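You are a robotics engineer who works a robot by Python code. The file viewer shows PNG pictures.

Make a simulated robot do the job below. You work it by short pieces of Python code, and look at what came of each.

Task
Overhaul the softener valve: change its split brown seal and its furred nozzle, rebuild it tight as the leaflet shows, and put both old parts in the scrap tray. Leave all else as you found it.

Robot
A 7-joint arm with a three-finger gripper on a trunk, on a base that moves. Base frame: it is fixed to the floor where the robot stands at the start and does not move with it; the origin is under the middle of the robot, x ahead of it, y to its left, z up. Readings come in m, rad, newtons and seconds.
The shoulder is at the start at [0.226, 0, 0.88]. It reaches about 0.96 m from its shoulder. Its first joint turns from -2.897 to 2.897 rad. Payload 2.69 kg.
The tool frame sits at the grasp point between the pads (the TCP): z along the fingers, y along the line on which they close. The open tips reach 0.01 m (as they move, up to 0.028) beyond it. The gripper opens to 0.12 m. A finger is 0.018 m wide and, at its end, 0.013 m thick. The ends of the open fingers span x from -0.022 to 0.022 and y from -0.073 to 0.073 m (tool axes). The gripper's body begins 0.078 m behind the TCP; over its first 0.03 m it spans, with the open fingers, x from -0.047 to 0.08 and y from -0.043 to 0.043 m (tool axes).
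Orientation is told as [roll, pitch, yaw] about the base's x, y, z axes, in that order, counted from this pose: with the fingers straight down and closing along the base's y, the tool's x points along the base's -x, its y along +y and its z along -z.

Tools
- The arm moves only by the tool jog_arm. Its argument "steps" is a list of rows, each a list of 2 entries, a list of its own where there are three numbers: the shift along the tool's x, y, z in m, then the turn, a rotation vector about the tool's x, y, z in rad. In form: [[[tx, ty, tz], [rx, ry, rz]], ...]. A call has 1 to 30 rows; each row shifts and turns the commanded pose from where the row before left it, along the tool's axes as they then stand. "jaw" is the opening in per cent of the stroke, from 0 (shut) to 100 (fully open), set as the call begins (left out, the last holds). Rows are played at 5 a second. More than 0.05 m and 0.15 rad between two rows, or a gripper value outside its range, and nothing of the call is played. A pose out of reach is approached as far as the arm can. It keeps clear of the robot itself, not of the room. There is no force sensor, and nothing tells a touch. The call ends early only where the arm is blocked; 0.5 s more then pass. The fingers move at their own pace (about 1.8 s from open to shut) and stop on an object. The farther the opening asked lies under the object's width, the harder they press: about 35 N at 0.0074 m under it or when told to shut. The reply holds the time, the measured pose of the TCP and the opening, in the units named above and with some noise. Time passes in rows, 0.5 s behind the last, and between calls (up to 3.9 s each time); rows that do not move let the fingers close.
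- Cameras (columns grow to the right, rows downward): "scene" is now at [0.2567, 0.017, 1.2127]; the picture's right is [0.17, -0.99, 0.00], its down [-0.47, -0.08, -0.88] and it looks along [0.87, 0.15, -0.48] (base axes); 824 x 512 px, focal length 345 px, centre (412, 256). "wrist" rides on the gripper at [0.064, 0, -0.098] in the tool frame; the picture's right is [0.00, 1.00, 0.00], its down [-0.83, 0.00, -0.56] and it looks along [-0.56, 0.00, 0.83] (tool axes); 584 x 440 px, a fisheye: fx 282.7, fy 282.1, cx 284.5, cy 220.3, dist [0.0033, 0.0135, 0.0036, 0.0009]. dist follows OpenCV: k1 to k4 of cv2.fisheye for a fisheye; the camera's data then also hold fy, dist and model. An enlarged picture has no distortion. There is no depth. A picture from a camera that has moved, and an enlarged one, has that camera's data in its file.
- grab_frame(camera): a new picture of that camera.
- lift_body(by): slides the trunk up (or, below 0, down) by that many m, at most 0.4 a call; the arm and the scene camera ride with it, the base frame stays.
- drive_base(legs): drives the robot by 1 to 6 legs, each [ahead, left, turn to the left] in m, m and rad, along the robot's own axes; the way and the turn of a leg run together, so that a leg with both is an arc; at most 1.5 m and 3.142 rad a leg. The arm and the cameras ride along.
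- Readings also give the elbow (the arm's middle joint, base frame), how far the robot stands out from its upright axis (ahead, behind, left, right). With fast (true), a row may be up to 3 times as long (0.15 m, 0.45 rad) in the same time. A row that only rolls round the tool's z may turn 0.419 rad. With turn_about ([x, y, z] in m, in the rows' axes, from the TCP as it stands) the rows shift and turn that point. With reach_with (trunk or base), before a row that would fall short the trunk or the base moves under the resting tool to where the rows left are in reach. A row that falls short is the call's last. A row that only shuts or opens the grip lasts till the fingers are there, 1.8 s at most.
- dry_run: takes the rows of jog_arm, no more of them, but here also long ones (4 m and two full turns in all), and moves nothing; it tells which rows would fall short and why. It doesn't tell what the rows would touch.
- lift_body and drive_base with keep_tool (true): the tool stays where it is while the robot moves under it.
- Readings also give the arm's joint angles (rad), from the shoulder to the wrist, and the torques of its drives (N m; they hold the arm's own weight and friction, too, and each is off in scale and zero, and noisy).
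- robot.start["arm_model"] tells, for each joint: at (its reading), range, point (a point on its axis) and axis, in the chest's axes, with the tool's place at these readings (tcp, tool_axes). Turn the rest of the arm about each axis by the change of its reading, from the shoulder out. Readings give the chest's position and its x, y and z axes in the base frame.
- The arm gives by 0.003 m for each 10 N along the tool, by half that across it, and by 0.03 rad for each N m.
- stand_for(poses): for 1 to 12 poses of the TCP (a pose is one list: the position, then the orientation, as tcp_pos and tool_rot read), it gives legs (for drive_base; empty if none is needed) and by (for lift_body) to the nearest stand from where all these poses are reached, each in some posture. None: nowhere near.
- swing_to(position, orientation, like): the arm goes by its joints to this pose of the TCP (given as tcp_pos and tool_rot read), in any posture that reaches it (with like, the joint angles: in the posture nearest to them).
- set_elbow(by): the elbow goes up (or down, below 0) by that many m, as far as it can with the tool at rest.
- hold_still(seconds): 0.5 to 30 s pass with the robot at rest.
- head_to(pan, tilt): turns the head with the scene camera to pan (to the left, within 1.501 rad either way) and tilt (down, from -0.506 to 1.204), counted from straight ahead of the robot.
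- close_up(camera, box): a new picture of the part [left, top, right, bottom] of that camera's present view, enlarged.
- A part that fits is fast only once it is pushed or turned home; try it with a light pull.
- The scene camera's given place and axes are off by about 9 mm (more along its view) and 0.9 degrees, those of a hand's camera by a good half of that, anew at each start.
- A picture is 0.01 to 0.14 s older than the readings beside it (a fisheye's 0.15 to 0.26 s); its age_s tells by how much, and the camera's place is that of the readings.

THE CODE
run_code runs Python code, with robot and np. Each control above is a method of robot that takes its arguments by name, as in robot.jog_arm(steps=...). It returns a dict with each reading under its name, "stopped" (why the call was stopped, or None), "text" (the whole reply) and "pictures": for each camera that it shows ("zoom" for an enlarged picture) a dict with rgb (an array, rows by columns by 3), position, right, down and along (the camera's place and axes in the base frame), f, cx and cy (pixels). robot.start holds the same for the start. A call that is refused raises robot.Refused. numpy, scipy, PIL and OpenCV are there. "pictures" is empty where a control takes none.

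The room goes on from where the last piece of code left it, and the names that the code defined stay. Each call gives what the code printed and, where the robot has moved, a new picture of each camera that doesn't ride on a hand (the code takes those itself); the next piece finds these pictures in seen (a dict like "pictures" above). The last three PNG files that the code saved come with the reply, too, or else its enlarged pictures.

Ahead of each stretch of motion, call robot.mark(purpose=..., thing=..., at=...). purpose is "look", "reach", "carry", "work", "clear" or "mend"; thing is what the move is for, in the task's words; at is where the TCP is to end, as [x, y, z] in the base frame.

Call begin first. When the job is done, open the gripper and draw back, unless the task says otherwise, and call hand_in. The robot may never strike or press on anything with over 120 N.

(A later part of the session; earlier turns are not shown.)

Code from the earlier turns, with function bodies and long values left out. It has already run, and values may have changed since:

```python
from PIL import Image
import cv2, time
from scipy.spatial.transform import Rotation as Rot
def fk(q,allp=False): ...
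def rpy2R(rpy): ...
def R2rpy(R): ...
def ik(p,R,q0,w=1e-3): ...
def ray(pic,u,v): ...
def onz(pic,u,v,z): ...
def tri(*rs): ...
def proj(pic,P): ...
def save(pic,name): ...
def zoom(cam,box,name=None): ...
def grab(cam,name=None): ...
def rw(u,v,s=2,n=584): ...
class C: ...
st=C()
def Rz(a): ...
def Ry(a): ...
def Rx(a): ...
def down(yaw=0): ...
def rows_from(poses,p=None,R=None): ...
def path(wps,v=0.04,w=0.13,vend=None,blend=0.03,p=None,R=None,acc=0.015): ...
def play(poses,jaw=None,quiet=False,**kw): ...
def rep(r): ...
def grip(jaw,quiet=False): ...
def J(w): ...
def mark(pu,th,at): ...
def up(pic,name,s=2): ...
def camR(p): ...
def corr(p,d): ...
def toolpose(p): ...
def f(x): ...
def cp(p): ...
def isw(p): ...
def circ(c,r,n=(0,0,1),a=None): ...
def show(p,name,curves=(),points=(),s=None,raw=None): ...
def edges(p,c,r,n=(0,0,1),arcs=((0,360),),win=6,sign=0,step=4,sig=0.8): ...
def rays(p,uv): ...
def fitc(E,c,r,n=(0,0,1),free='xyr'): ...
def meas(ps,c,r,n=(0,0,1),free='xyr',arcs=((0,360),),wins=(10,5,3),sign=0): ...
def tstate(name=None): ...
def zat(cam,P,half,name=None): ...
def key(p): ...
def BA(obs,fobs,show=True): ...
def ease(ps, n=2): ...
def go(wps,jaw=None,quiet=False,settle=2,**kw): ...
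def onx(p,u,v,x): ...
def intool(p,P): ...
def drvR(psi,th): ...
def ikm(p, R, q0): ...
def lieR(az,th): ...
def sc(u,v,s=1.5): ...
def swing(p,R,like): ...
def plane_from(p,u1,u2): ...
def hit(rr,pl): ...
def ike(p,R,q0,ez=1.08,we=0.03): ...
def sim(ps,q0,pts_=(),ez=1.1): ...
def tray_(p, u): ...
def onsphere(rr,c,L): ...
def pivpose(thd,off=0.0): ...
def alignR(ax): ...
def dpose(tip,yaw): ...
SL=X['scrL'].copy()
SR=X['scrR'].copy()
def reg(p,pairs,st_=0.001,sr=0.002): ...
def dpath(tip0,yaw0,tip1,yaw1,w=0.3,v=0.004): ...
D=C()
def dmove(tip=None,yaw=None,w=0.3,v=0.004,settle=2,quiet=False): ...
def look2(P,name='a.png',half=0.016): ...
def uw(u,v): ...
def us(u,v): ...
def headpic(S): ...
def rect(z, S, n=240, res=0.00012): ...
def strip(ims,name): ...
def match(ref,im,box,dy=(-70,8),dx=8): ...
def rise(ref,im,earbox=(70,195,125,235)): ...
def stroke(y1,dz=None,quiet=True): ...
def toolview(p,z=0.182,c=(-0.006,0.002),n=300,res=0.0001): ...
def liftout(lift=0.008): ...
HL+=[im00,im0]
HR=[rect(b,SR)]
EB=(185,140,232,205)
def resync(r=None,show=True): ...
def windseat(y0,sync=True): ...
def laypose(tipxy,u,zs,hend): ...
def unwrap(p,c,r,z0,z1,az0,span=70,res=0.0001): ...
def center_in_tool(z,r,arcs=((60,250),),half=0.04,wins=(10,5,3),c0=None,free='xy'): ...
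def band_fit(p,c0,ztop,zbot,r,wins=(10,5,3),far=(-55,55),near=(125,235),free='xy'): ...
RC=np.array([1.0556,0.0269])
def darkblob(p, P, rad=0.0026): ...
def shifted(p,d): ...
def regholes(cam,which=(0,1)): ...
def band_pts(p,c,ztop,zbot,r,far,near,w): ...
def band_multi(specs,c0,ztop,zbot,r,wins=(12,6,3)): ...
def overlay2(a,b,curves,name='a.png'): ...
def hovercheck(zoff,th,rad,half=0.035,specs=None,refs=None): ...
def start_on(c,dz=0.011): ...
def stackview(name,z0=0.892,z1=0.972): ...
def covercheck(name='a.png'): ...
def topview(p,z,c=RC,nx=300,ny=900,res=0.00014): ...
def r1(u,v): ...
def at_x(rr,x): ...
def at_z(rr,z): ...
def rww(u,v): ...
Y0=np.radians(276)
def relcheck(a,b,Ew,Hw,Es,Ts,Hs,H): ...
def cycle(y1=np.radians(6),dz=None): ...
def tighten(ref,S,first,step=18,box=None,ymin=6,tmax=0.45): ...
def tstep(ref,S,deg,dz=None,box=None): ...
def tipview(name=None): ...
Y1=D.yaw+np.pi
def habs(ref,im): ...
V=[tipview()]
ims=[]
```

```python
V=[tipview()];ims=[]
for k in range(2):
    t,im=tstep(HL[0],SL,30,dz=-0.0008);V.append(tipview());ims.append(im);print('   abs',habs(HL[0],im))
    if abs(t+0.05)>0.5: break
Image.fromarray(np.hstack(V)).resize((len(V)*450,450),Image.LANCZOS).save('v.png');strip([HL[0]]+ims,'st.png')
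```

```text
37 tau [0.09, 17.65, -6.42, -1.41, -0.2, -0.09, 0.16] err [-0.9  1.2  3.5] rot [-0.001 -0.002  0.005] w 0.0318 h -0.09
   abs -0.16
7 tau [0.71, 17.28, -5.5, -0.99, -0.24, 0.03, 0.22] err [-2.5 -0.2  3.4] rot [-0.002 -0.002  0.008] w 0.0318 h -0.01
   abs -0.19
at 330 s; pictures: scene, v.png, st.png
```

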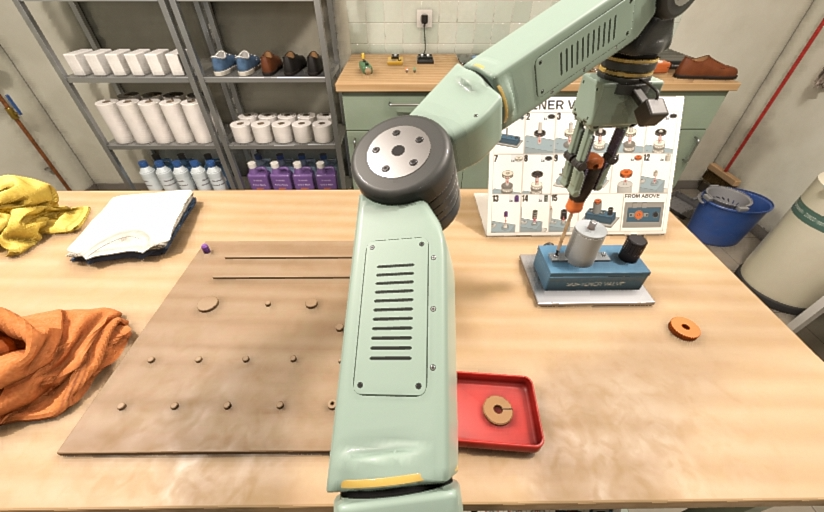

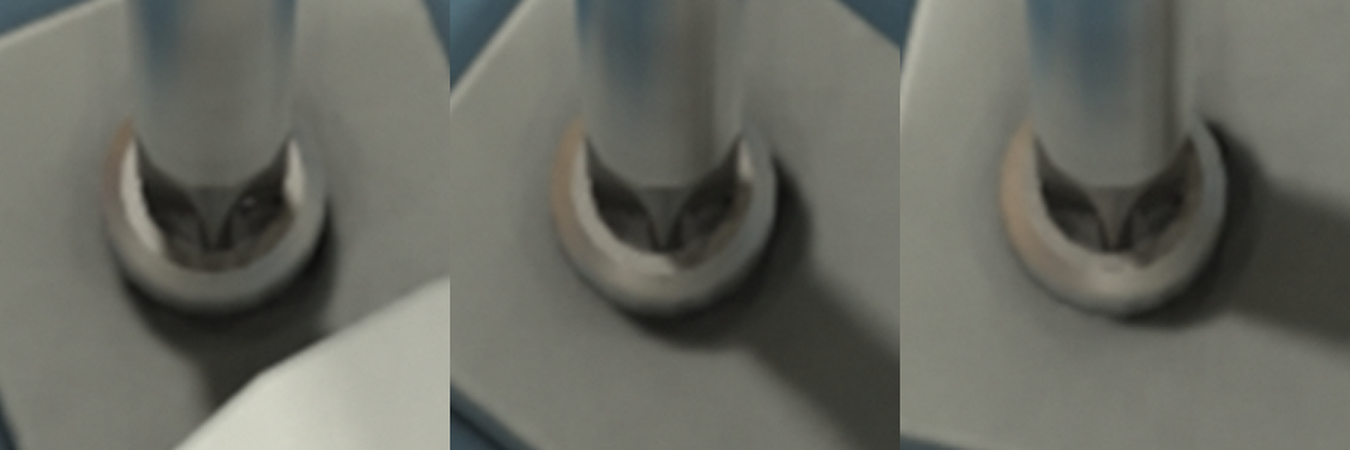

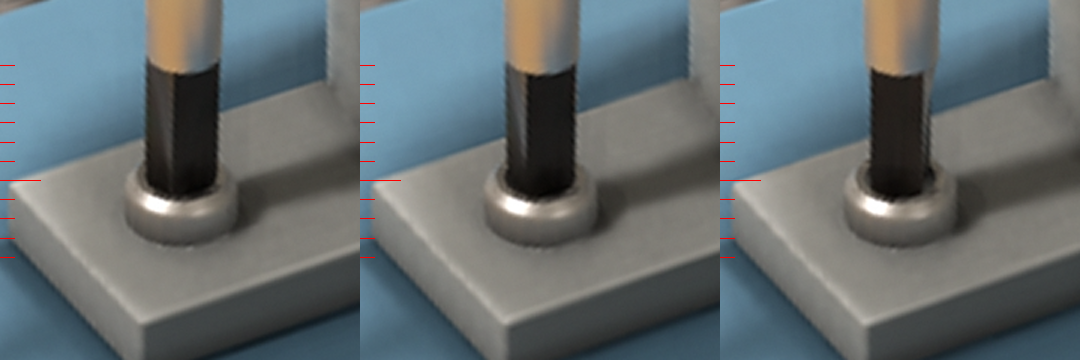

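```python
V=[tipview()];ims=[]
for k in range(2):
    t,im=tstep(HL[0],SL,22,dz=0);V.append(tipview());ims.append(im);print('   abs',habs(HL[0],im))
    if abs(t+0.05)>0.45: break
Image.fromarray(np.hstack(V)).resize((len(V)*450,450),Image.LANCZOS).save('v.png');strip([HL[0]]+ims,'st.png')
```

```text
-15 tau [0.05, 18.1, -6.98, -1.41, -0.08, 0.01, 0.32] err [-1.4  0.8  4.8] rot [ 0.002 -0.001  0.009] w 0.0318 h -0.02
   abs -0.25
-37 tau [0.15, 17.8, -6.71, -0.76, -0.27, -0.04, 0.39] err [-2.7  0.3  4.2] rot [-0.001 -0.003  0.013] w 0.0318 h 0.04
   abs -0.17
at 332 s; pictures: scene, v.png, st.png
```

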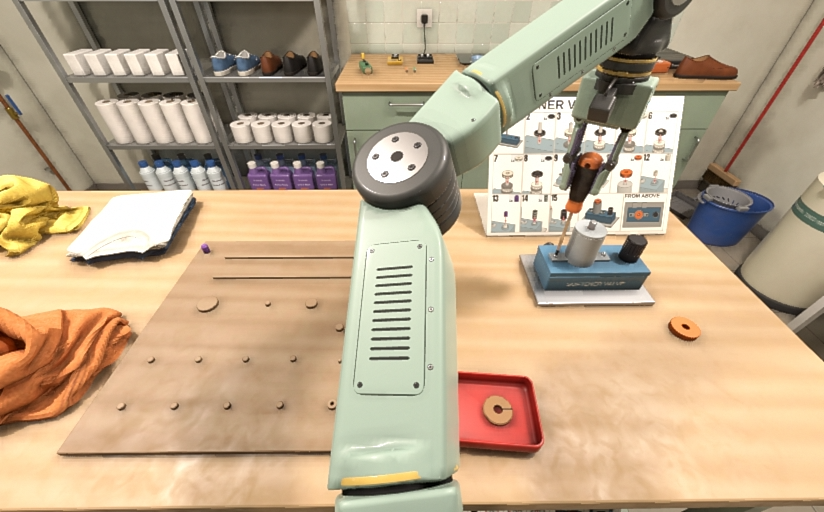

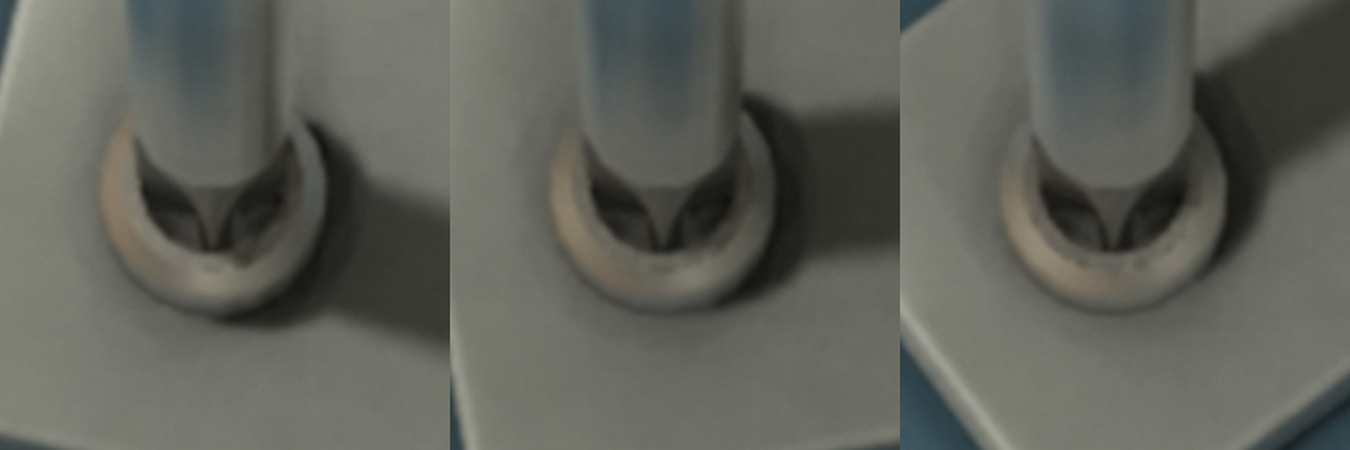

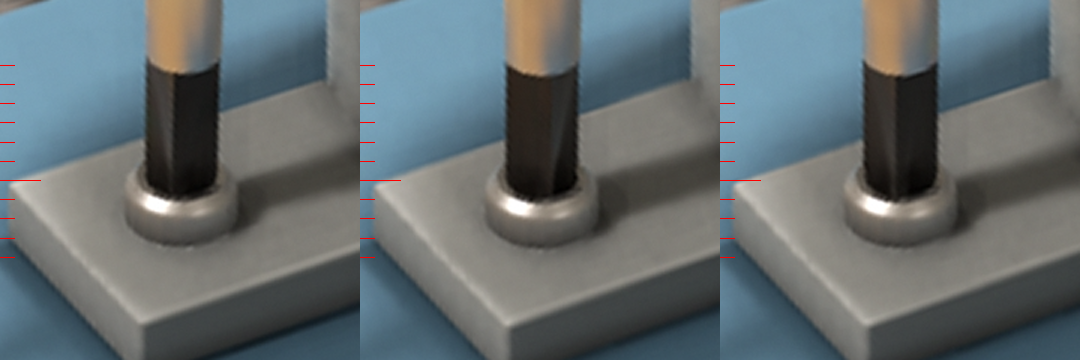

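```python
HRh=np.array([1.056,-0.0179,0.9103])
end=HRh+[-0.0003,0,0.005]
mark('reach','right screw',dpose(HRh+[0,0,-0.004],Y0)[0])
I3=np.eye(3)
tp_=path([D.tip+[0,0,0.021],np.array([1.025,0.064,0.926]),np.array([1.008,0.027,0.926]),np.array([1.025,-0.012,0.926]),np.array([end[0],end[1],0.926]),end],v=0.015,blend=[0.006,0.015,0.015,0.015,0.005],p=D.tip,R=I3,acc=0.004)
n=len(tp_);zs_=np.array([t[0][2] for t in tp_]);i0=int(np.argmax(zs_>D.tip[2]+0.012))
u=np.clip((np.arange(n)-i0)/(n-2-i0),0,1);u=0.6*u+0.4*(3*u**2-2*u**3)
yaws=D.yaw+(Y0-D.yaw)*u
ps=[dpose(t[0],y) for t,y in zip(tp_,yaws)]
print(n,i0,np.abs(np.diff(yaws)).max(), min(np.hypot(*(t[0][:2]-RC[:2])) for t in tp_))
print(robot.dry_run(steps=rows_from(ps))['text'][:400])
```

```text
13 1 0.6511753626020762 0.04363820949244201
every row is in reach
at 332 s; pictures: scene
```

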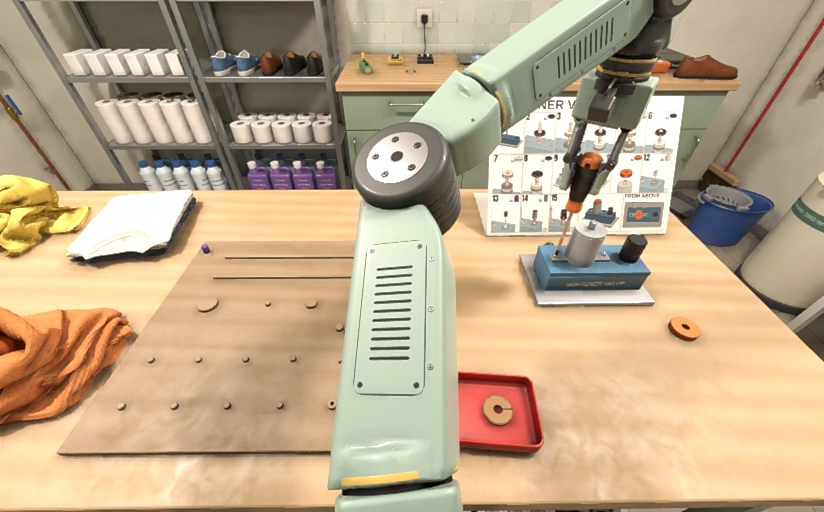

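```python
tp_=path([D.tip+[0,0,0.023],np.array([1.025,0.064,0.926]),np.array([1.008,0.027,0.926]),np.array([1.025,-0.012,0.926]),np.array([end[0],end[1],0.926]),end],v=0.008,blend=[0.006,0.015,0.015,0.015,0.005],p=D.tip,R=I3,acc=0.003)
n=len(tp_);zs_=np.array([t[0][2] for t in tp_]);i0=int(np.argmax(zs_>D.tip[2]+0.010))
u=np.clip((np.arange(n)-i0)/(n-2-i0),0,1);u=0.6*u+0.4*(3*u**2-2*u**3)
yaws=D.yaw+(Y0-D.yaw)*u
ps=[dpose(t[0],y) for t,y in zip(tp_,yaws)]
print(n,i0,np.abs(np.diff(yaws)).max(),np.round(zs_,4))
assert np.abs(np.diff(yaws)).max()<0.43
r=play(ease(ps,1),fast=True);D.tip=end.copy();D.yaw=Y0
a,b=look2(HRh+[0,0,0.003],'a.png',0.014);tstate()
zl=zat('scene',SL,0.014,'z.png')
```

```text
22 1 0.34486474441396586 [0.9066 0.9145 0.9217 0.9235 0.9244 0.9252 0.9257 0.926  0.926  0.926  0.926  0.926  0.926  0.926  0.926  0.926  0.926  0.926  0.926  0.926  0.9207 0.9153]
t 336.8 cmd [ 1.0554 -0.0157  1.0923] err mm [-1.2  0.1  1.6] rot err [ 0.003  0.    -0.007] w 0.0318 
   q [0.237, 2.145, 1.822, 0.686, 1.014, 1.868, -2.606] tau [0.2, 22.37, -4.68, -4.84, 0.03, 0.17, -0.01]
cam-tool [ 1.0533 -0.0141  1.0943] err mm [-2.1   1.61  1.99] rot err mrad [ 5.   0.2 -4.7]
at 337 s; pictures: scene, a.png, z.png
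```

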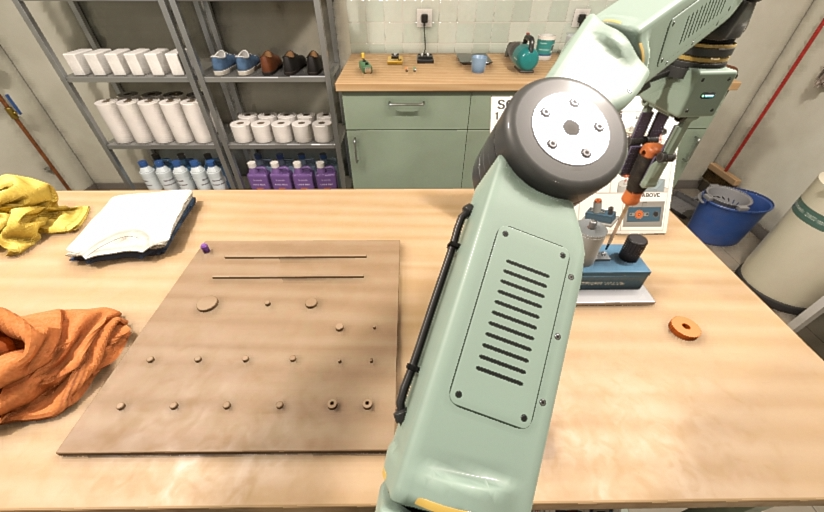

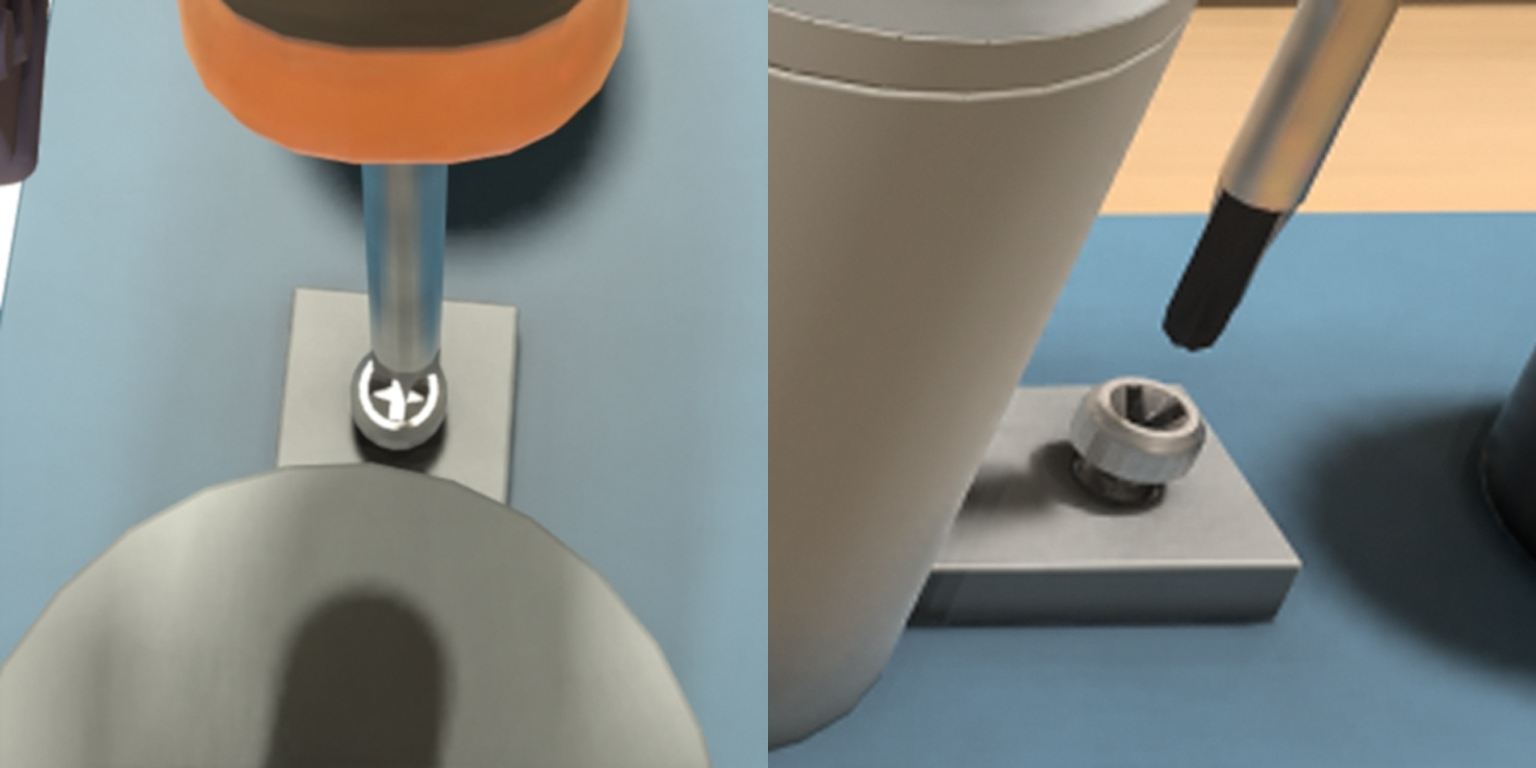

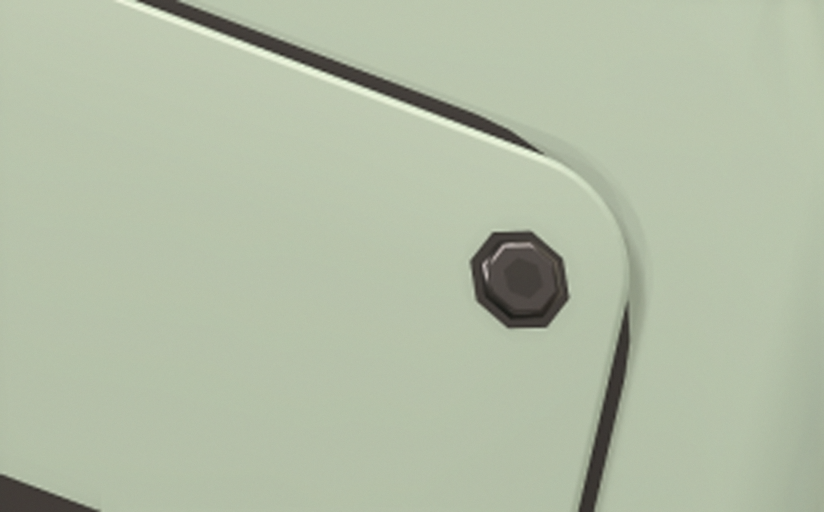

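```python
dE,dT=relcheck(a,b,(405,338),(399,393),(1260,198),(1190,347),(1146,403),HRh)
corr_=-dT[:2]*0.9
seat=np.r_[D.tip[:2]+corr_,D.tip[2]-dT[2]-0.0050];print(seat)
play([dpose(np.r_[seat[:2],z],Y0) for z in np.r_[seat[2]+np.array([0.0075,0.005,0.002,0.0004,0])]]);D.tip=seat.copy()
a,b=look2(HRh+[0,0,0.003],'a.png',0.014)
TR=[rect(headpic(SR),SR)];print(rise(HR[0],TR[0],EB));strip([HR[0],TR[0]],'st.png')
```

```text
E-H mm [-0.8 -0.1 21.6] res [0.26 0.26] T-H [-1.1 -0.5  6.8] E in tool [ -4.2   0.7 162.5]
[ 1.0567 -0.0175  0.9035]
t 338.1 cmd [ 1.0564 -0.0153  1.0805] err mm [-0.9  1.2  4. ] rot err [-0.003  0.008 -0.007] w 0.0318 
   q [0.213, 2.136, 1.815, 0.723, 1.007, 1.843, -2.616] tau [0.24, 20.99, -4.17, -4.53, 0.44, 0.18, -0.07]
(np.float64(2.95), np.float64(-0.12), np.float32(0.74), np.float32(1.0))
at 338 s; pictures: scene, a.png, st.png
```

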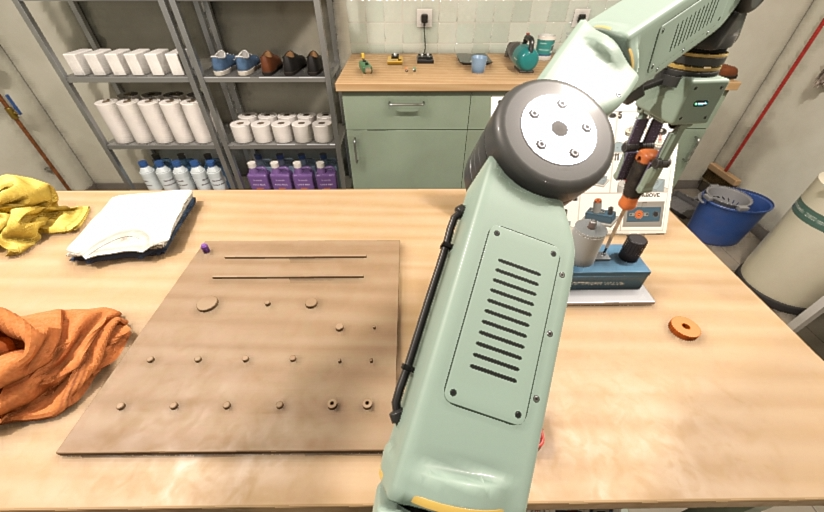

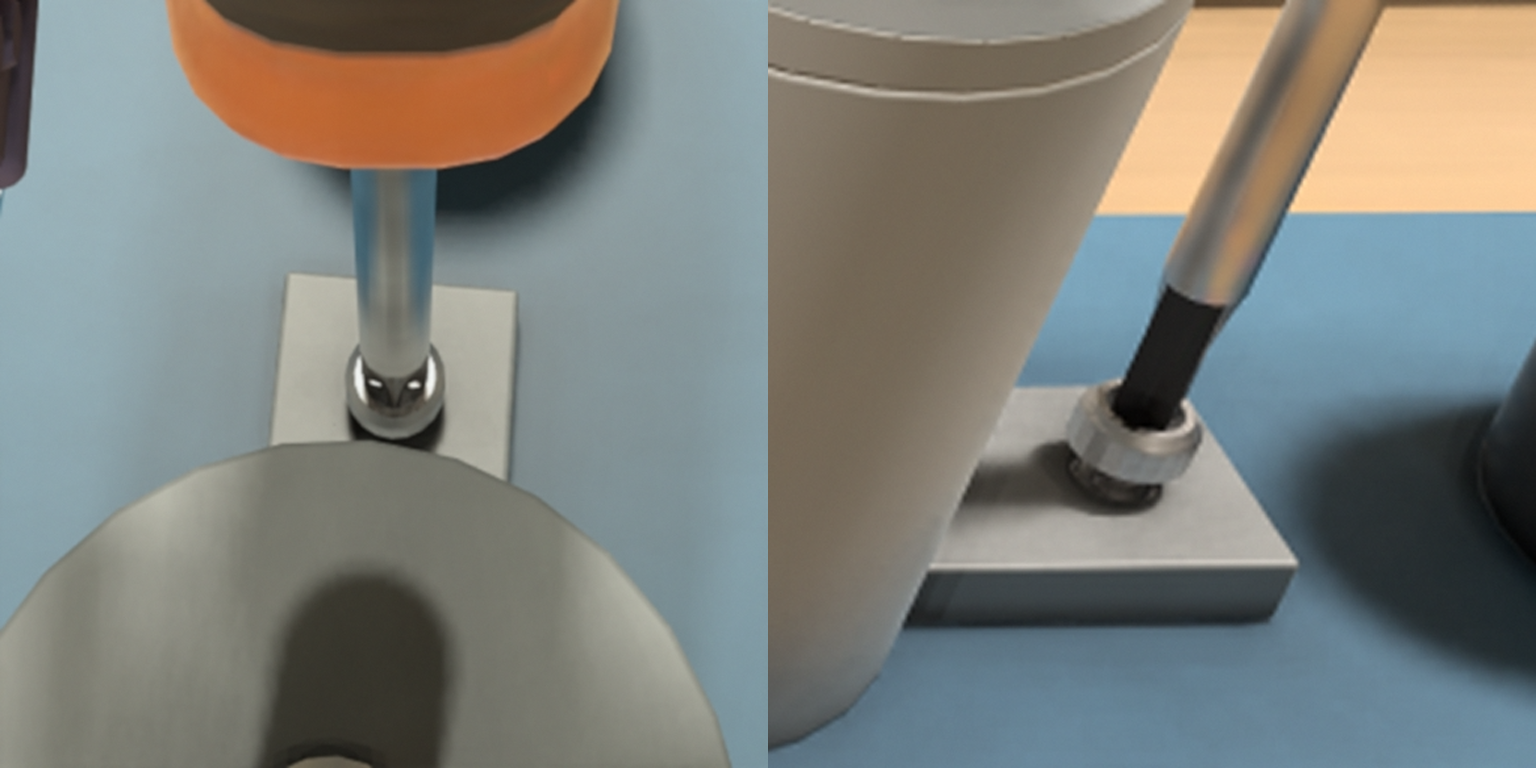

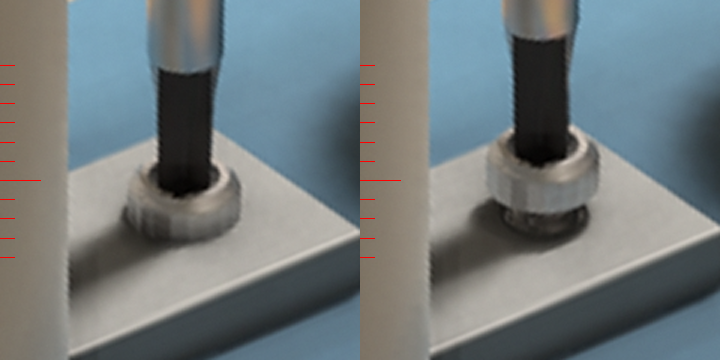

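```python
TIP=np.array([-0.0037,0.0005,0.177]);D.tip=st.p+st.R@TIP;print(D.tip)
mark('work','right screw',st.p)
r=dmove(D.tip+[-0.0005,0,-0.0005],np.radians(6),w=0.36,settle=0)
TR.append(rect(headpic(SR),SR));print([rise(HR[0],t,EB) for t in TR]);strip([HR[0]]+TR[-2:],'st.png')
a,b=look2(HRh+[0,0,0.002],'a.png',0.014)
```

```text
[ 1.0569 -0.0189  0.9035]
t 341.5 cmd [ 1.0528 -0.0195  1.08  ] err mm [-1.7 -0.   4.3] rot err [ 0.002 -0.004 -0.003] w 0.0318 
   q [0.199, 2.012, 1.471, 0.754, 1.326, 1.951, 2.016] tau [1.0, 22.17, -6.1, -1.43, -0.37, 0.33, -0.08]
[(np.float64(2.95), np.float64(-0.12), np.float32(0.74), np.float32(1.0)), (np.float64(2.27), np.float64(-0.12), np.float32(0.75), np.float32(1.0))]
at 341 s; pictures: scene, st.png, a.png
```

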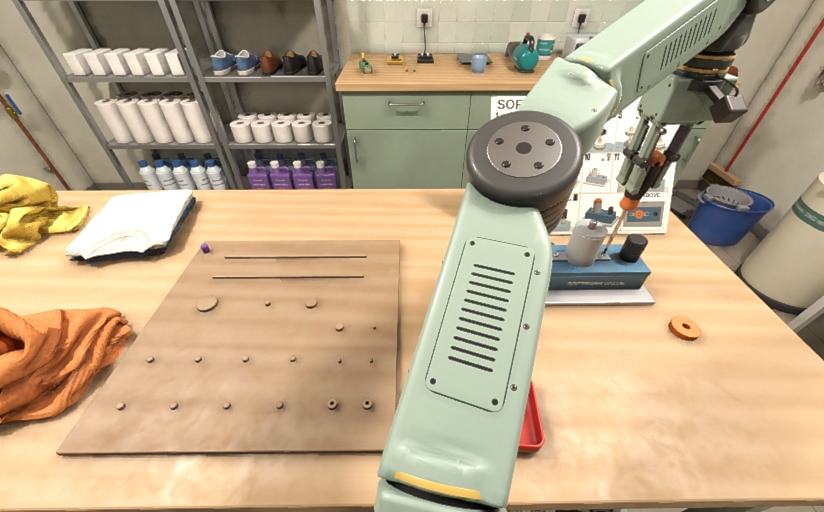

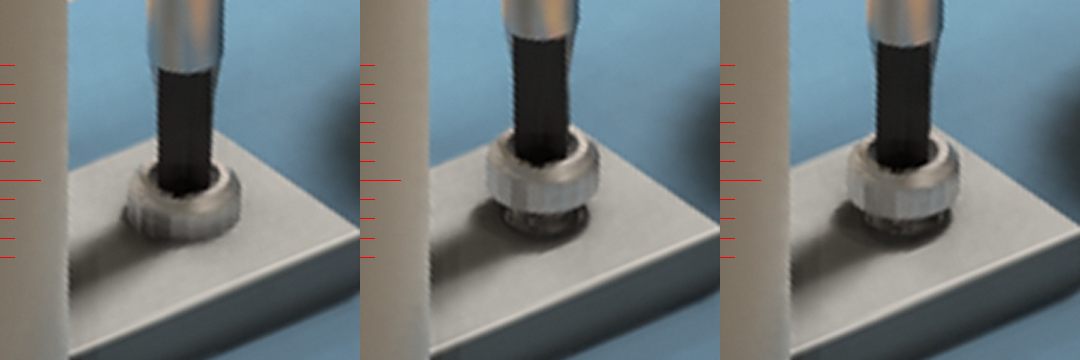

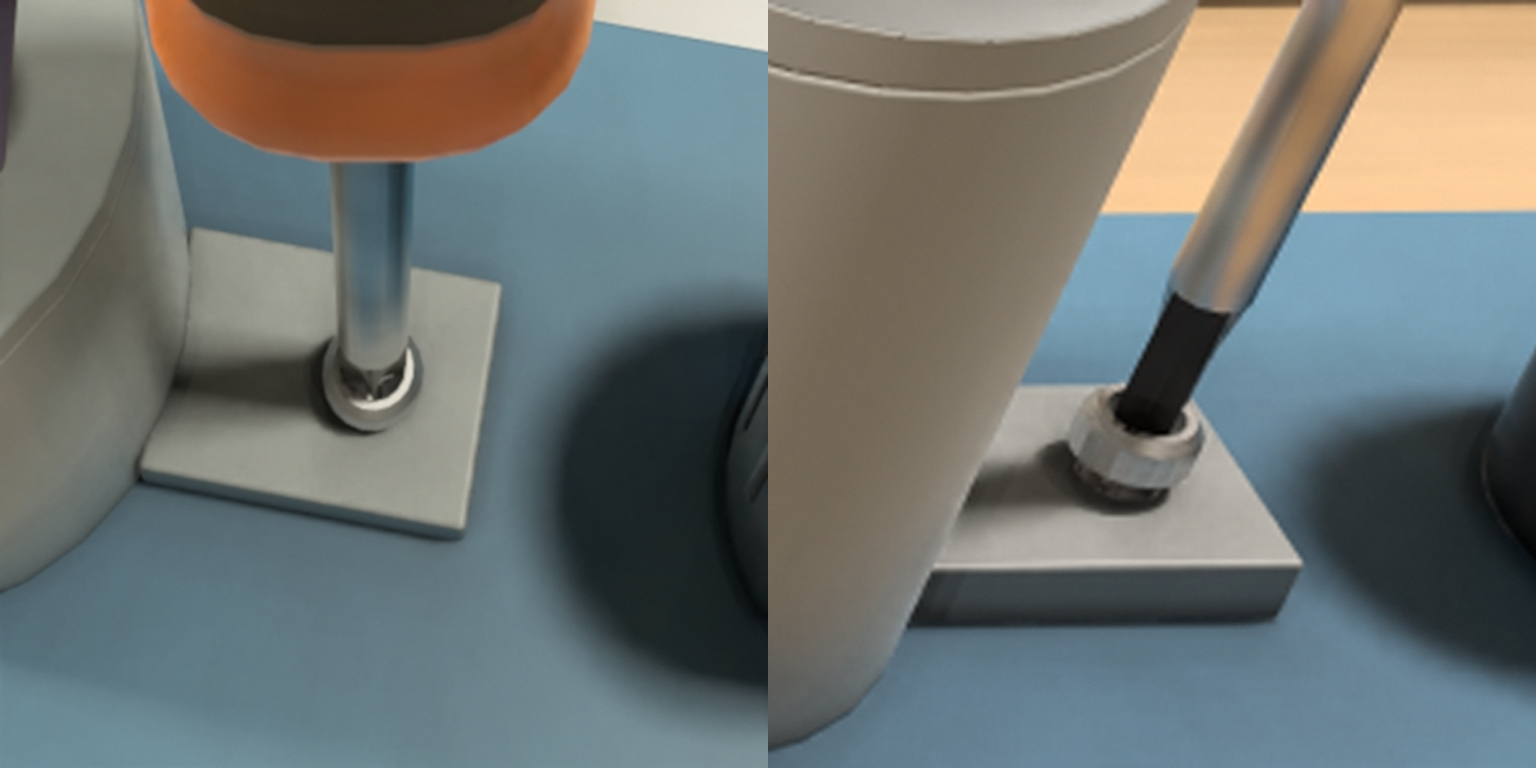

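```python
def shaft_end(im):
    g=cv2.cvtColor(im,cv2.COLOR_RGB2GRAY).astype(float)[10:90,112:130].mean(1);d=np.diff(g);i=int(d.argmin());return (10+i)*0.156
def cyc(ref,S,T_,box,y1=np.radians(6),dostroke=True):
    liftout(0.009)
    r=play(dpath(D.tip,D.yaw,D.tip,Y0,w=0.43),fast=True,quiet=True);D.yaw=Y0
    e=np.array(r['tcp_pos'])-st.p;ec=toolpose(grab('wrist'))[0]-st.p
    print('free err',np.round(e*1e3,1),np.round(ec*1e3,1))
    m=((e+ec)/2-BIAS)[:2];m=np.where(np.abs(m)>0.0015,m*0.6,0);st.p=st.p+np.r_[m,0]
    play([dpose(D.seat+[0,0,0.009*f],Y0) for f in (0.6,0.3,0.1,0)],quiet=True);D.tip=D.seat.copy()
    im=rect(headpic(S),S);d=shaft_end(T_[-1])-shaft_end(im);print('tip higher by',round(d,2),st.last['joint torques'],np.round((np.array(st.last['tcp_pos'])-st.p)*1e3,1))
    if abs(d)>0.9: strip([T_[-1],im],'st.png');raise RuntimeError('not seated')
    if dostroke:
        r=stroke(y1,quiet=False);T_.append(rect(headpic(S),S));print(rise(ref,T_[-1],box))
BIAS=np.array([-0.0013,0.0005,0.0018])
for k in range(3):
    cyc(HR[0],SR,TR,EB)
    if rise(HR[0],TR[-1],EB)[0]>rise(HR[0],TR[-2],EB)[0]-0.3: print('no advance');break
strip([HR[0]]+TR[-3:],'st.png')
a,b=look2(HRh+[0,0,0.000],'a.png',0.014)
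```

```text
free err [-3.5 -0.9  2.9] [-1.  -1.   2.1]
tip higher by 0.0 [1.3, 20.58, -5.51, -4.21, -0.49, 0.46, -0.01] [-2.4  0.5  4.3]
t 349.6 cmd [ 1.0528 -0.0195  1.0794] err mm [-3.2  1.4  3.7] rot err [ 0.002 -0.01  -0.003] w 0.0318 
   q [0.188, 2.005, 1.452, 0.777, 1.342, 1.951, 2.005] tau [0.19, 22.64, -6.74, -1.45, -0.79, 0.31, -0.09]
(np.float64(1.65), np.float64(-0.12), np.float32(0.8), np.float32(1.0))
free err [-1.5  1.5  3.1] [-1.4  1.8  4.1]
tip higher by 0.0 [0.93, 22.99, -5.64, -4.18, -0.27, -0.37, -0.09] [-1.5 -1.2  3.7]
t 357.8 cmd [ 1.0528 -0.0195  1.0788] err mm [-2.6  0.7  4.3] rot err [ 0.005 -0.002 -0.002] w 0.0318 
   q [0.201, 2.004, 1.45, 0.757, 1.349, 1.96, 2.011] tau [1.66, 22.2, -6.38, -0.96, -0.69, -0.01, -0.01]
(np.float64(1.04), np.float64(0.0), np.float32(0.86), np.float32(1.0))
free err [-2.   0.6  2.9] [-1.8  1.8  2.5]
tip higher by -0.31 [0.16, 21.49, -5.25, -3.62, -0.22, 0.06, -0.11] [-1.   0.8  3.6]
t 365.7 cmd [ 1.0528 -0.0195  1.0782] err mm [-2.   0.7  5.1] rot err [-0.    -0.    -0.005] w 0.0318 
   q [0.197, 1.998, 1.44, 0.757, 1.354, 1.963, 2.011] tau [-0.06, 22.49, -6.33, -1.2, -0.44, 0.26, -0.09]
(np.float64(0.61), np.float64(-0.12), np.float32(0.93), np.float32(1.0))
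at 366 s; pictures: scene, st.png, a.png
```

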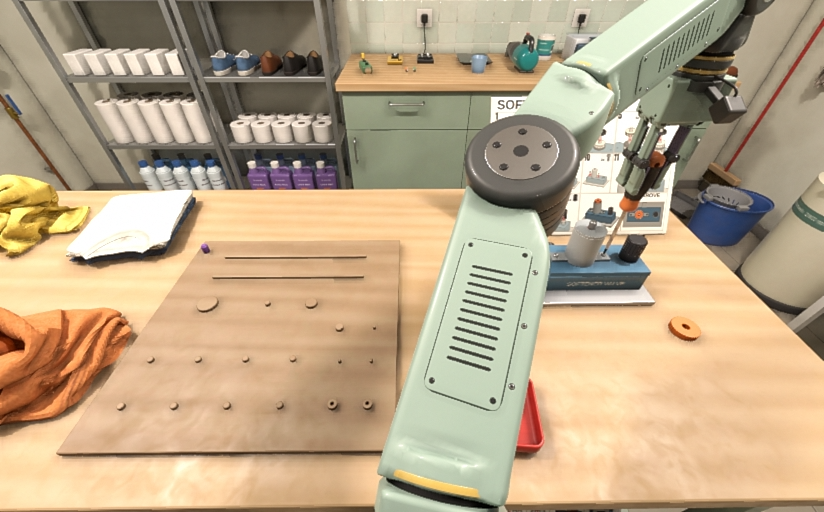

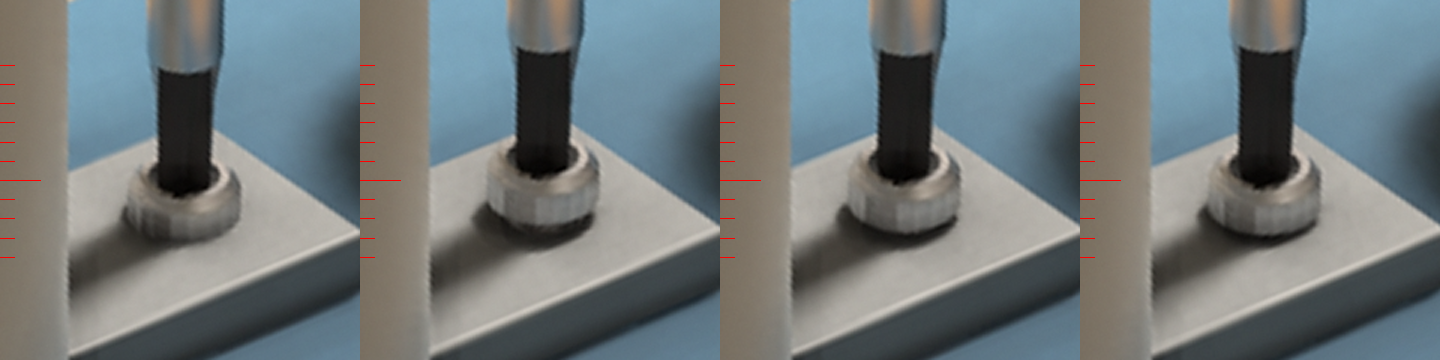

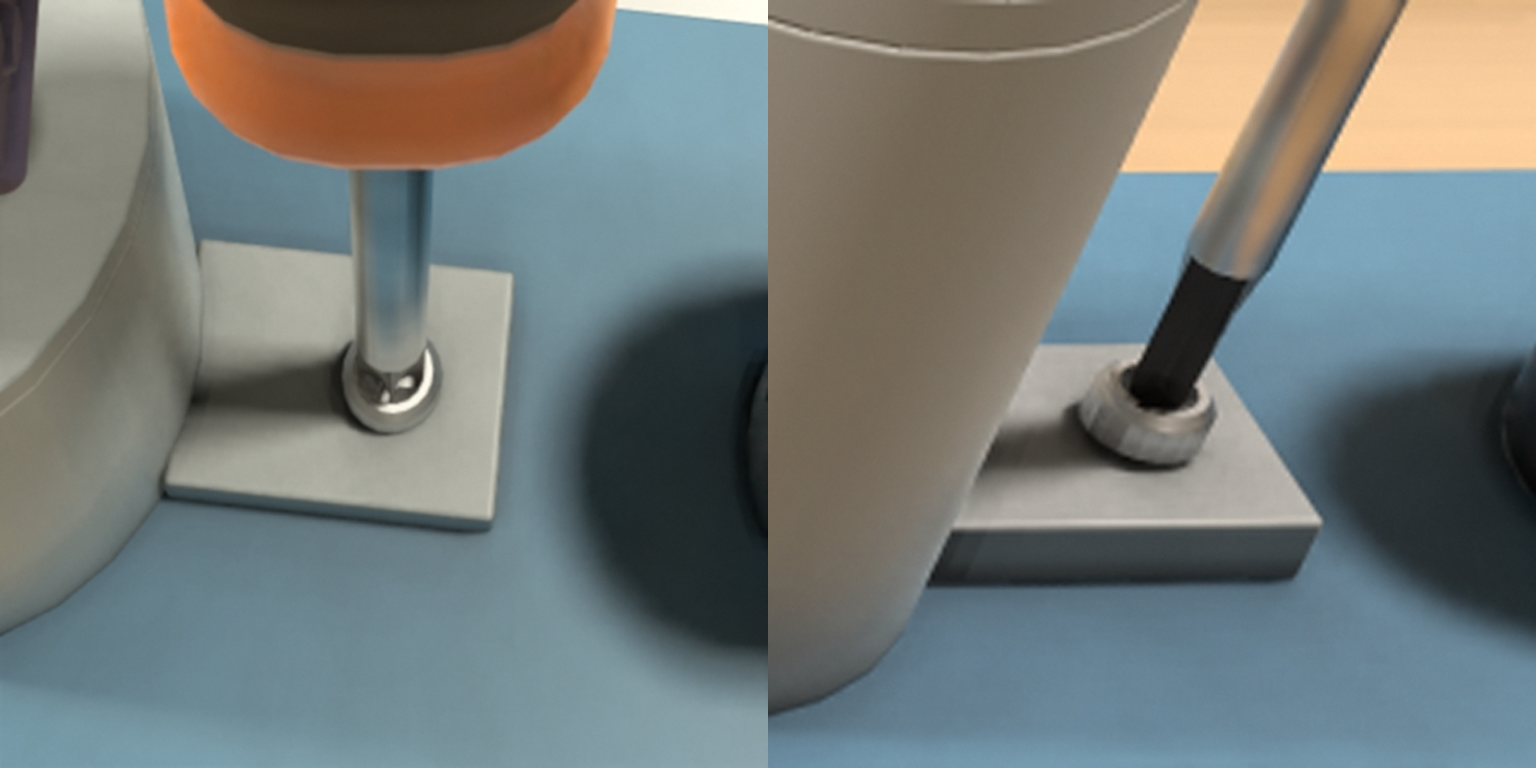

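```python
def cyc2(S,extra,yaw0=None):
    yaw0=Y0 if yaw0 is None else yaw0
    liftout(0.007)
    r=play(dpath(D.tip,D.yaw,D.tip,yaw0,w=0.43),fast=True,quiet=True);D.yaw=yaw0
    e=np.array(r['tcp_pos'])-st.p;ec=toolpose(grab('wrist'))[0]-st.p
    print('free err',np.round(e*1e3,1),np.round(ec*1e3,1),r['joint torques'])
    D.seat=D.seat+extra;L=D.tip[2]-D.seat[2]
    play([dpose(D.seat+[0,0,L*f],yaw0) for f in (0.65,0.35,0.12,0)]);D.tip=D.seat.copy()
    return rect(headpic(S),S)
im=cyc2(SR,np.array([0.0003,0,-0.0025]))
d=shaft_end(HR[0])-shaft_end(im)-0.61;print('tip higher than seated by',d)
if d<0.8:
    r=stroke(np.radians(6),quiet=False);TR.append(rect(headpic(SR),SR));print(rise(HR[0],TR[-1],EB))
strip([HR[0],im,TR[-1]],'st.png')
a,b=look2(HRh+[0,0,0.000],'a.png',0.014)
```

```text
free err [-2.9  2.3  4.2] [-3.2  2.6  4.1] [0.33, 23.14, -5.24, -3.84, -0.09, 0.07, -0.06]
t 370.7 cmd [ 1.0562 -0.0153  1.0757] err mm [-2.6 -0.1  7.1] rot err [ 0.003 -0.005 -0.003] w 0.0318 
   q [0.185, 2.094, 1.681, 0.764, 1.124, 1.869, -2.662] tau [0.19, 19.2, -5.19, -2.75, -0.23, 0.07, -0.06]
tip higher than seated by 1.4179999999999997
at 371 s; pictures: scene, st.png, a.png
```

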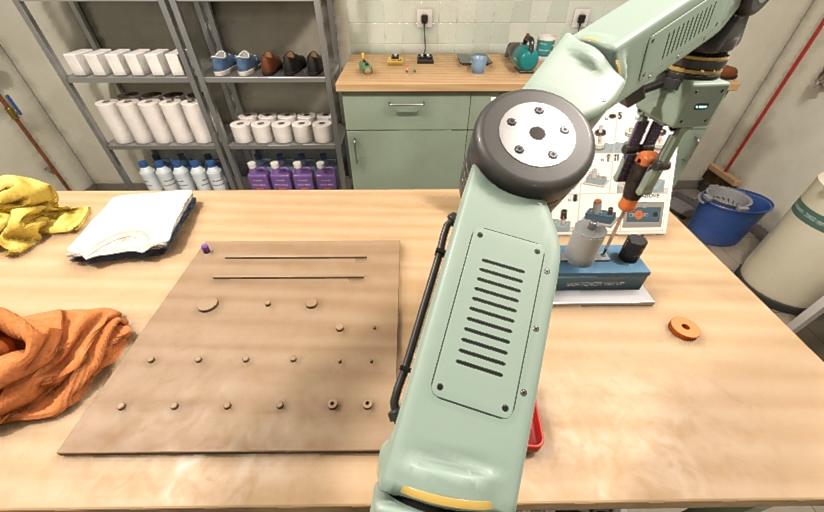

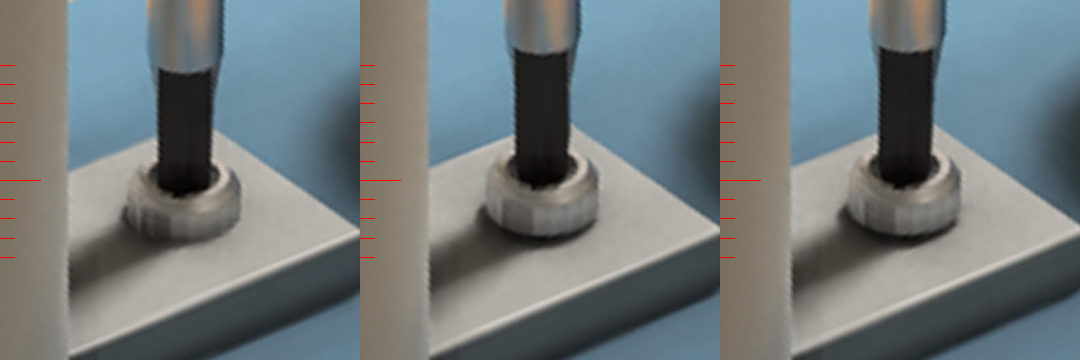

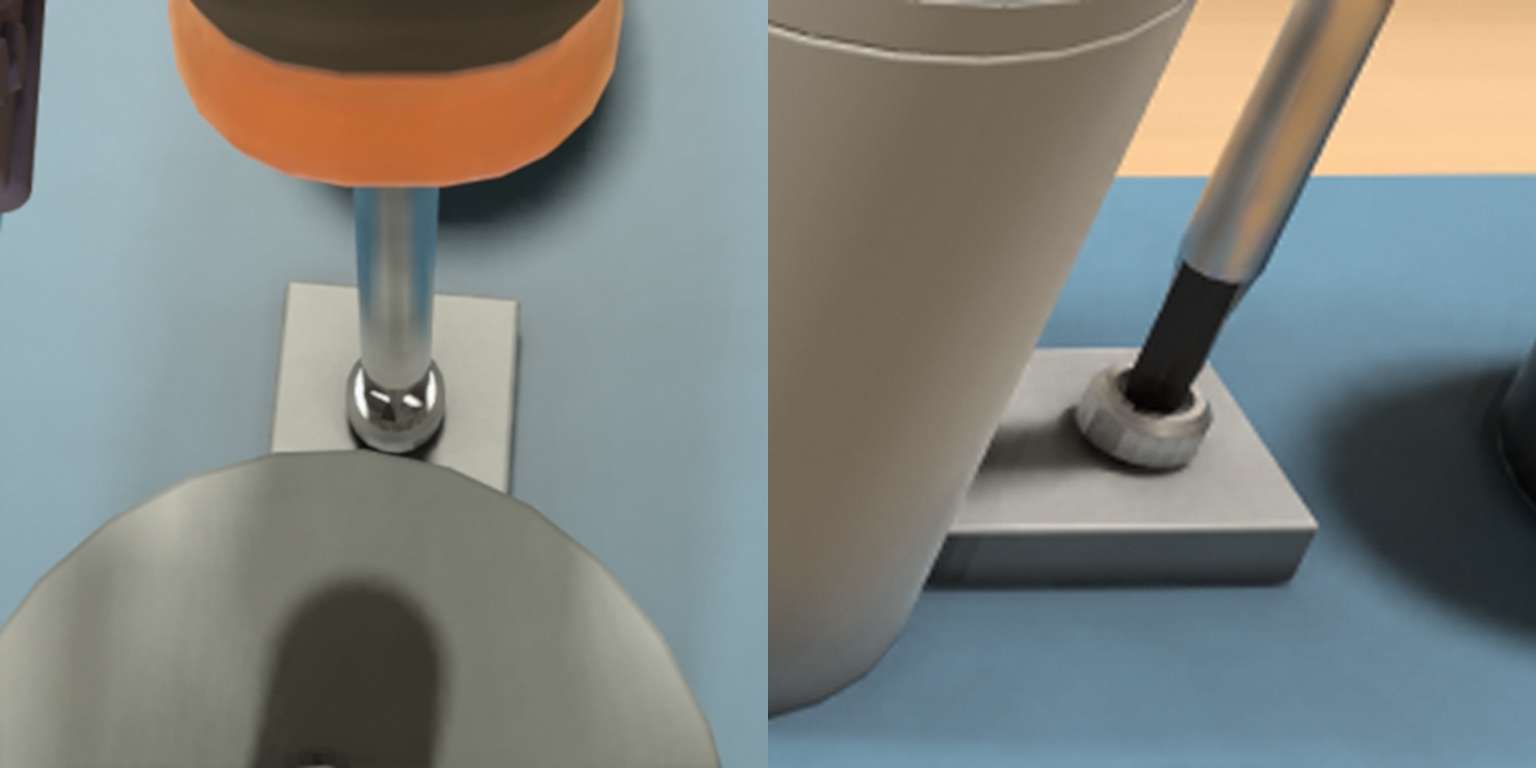

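```python
r=stroke(np.radians(6),dz=-0.0012,quiet=False);TR.append(rect(headpic(SR),SR));print(rise(HR[0],TR[-1],EB),shaft_end(HR[0])-shaft_end(TR[-1]))
strip([HR[0],im,TR[-1]],'st.png')
a,b=look2(HRh+[0,0,0.000],'a.png',0.014)
```

```text
t 374.1 cmd [ 1.0531 -0.0195  1.0745] err mm [-2.9  0.1  7.2] rot err [ 0.002 -0.005 -0.008] w 0.0318 
   q [0.195, 1.986, 1.419, 0.771, 1.377, 1.965, 2.005] tau [0.37, 19.87, -5.4, -0.95, -0.53, 0.41, -0.07]
(np.float64(0.11), np.float64(-0.12), np.float32(0.96), np.float32(1.0)) 0.46799999999999997
at 374 s; pictures: scene, st.png, a.png
```

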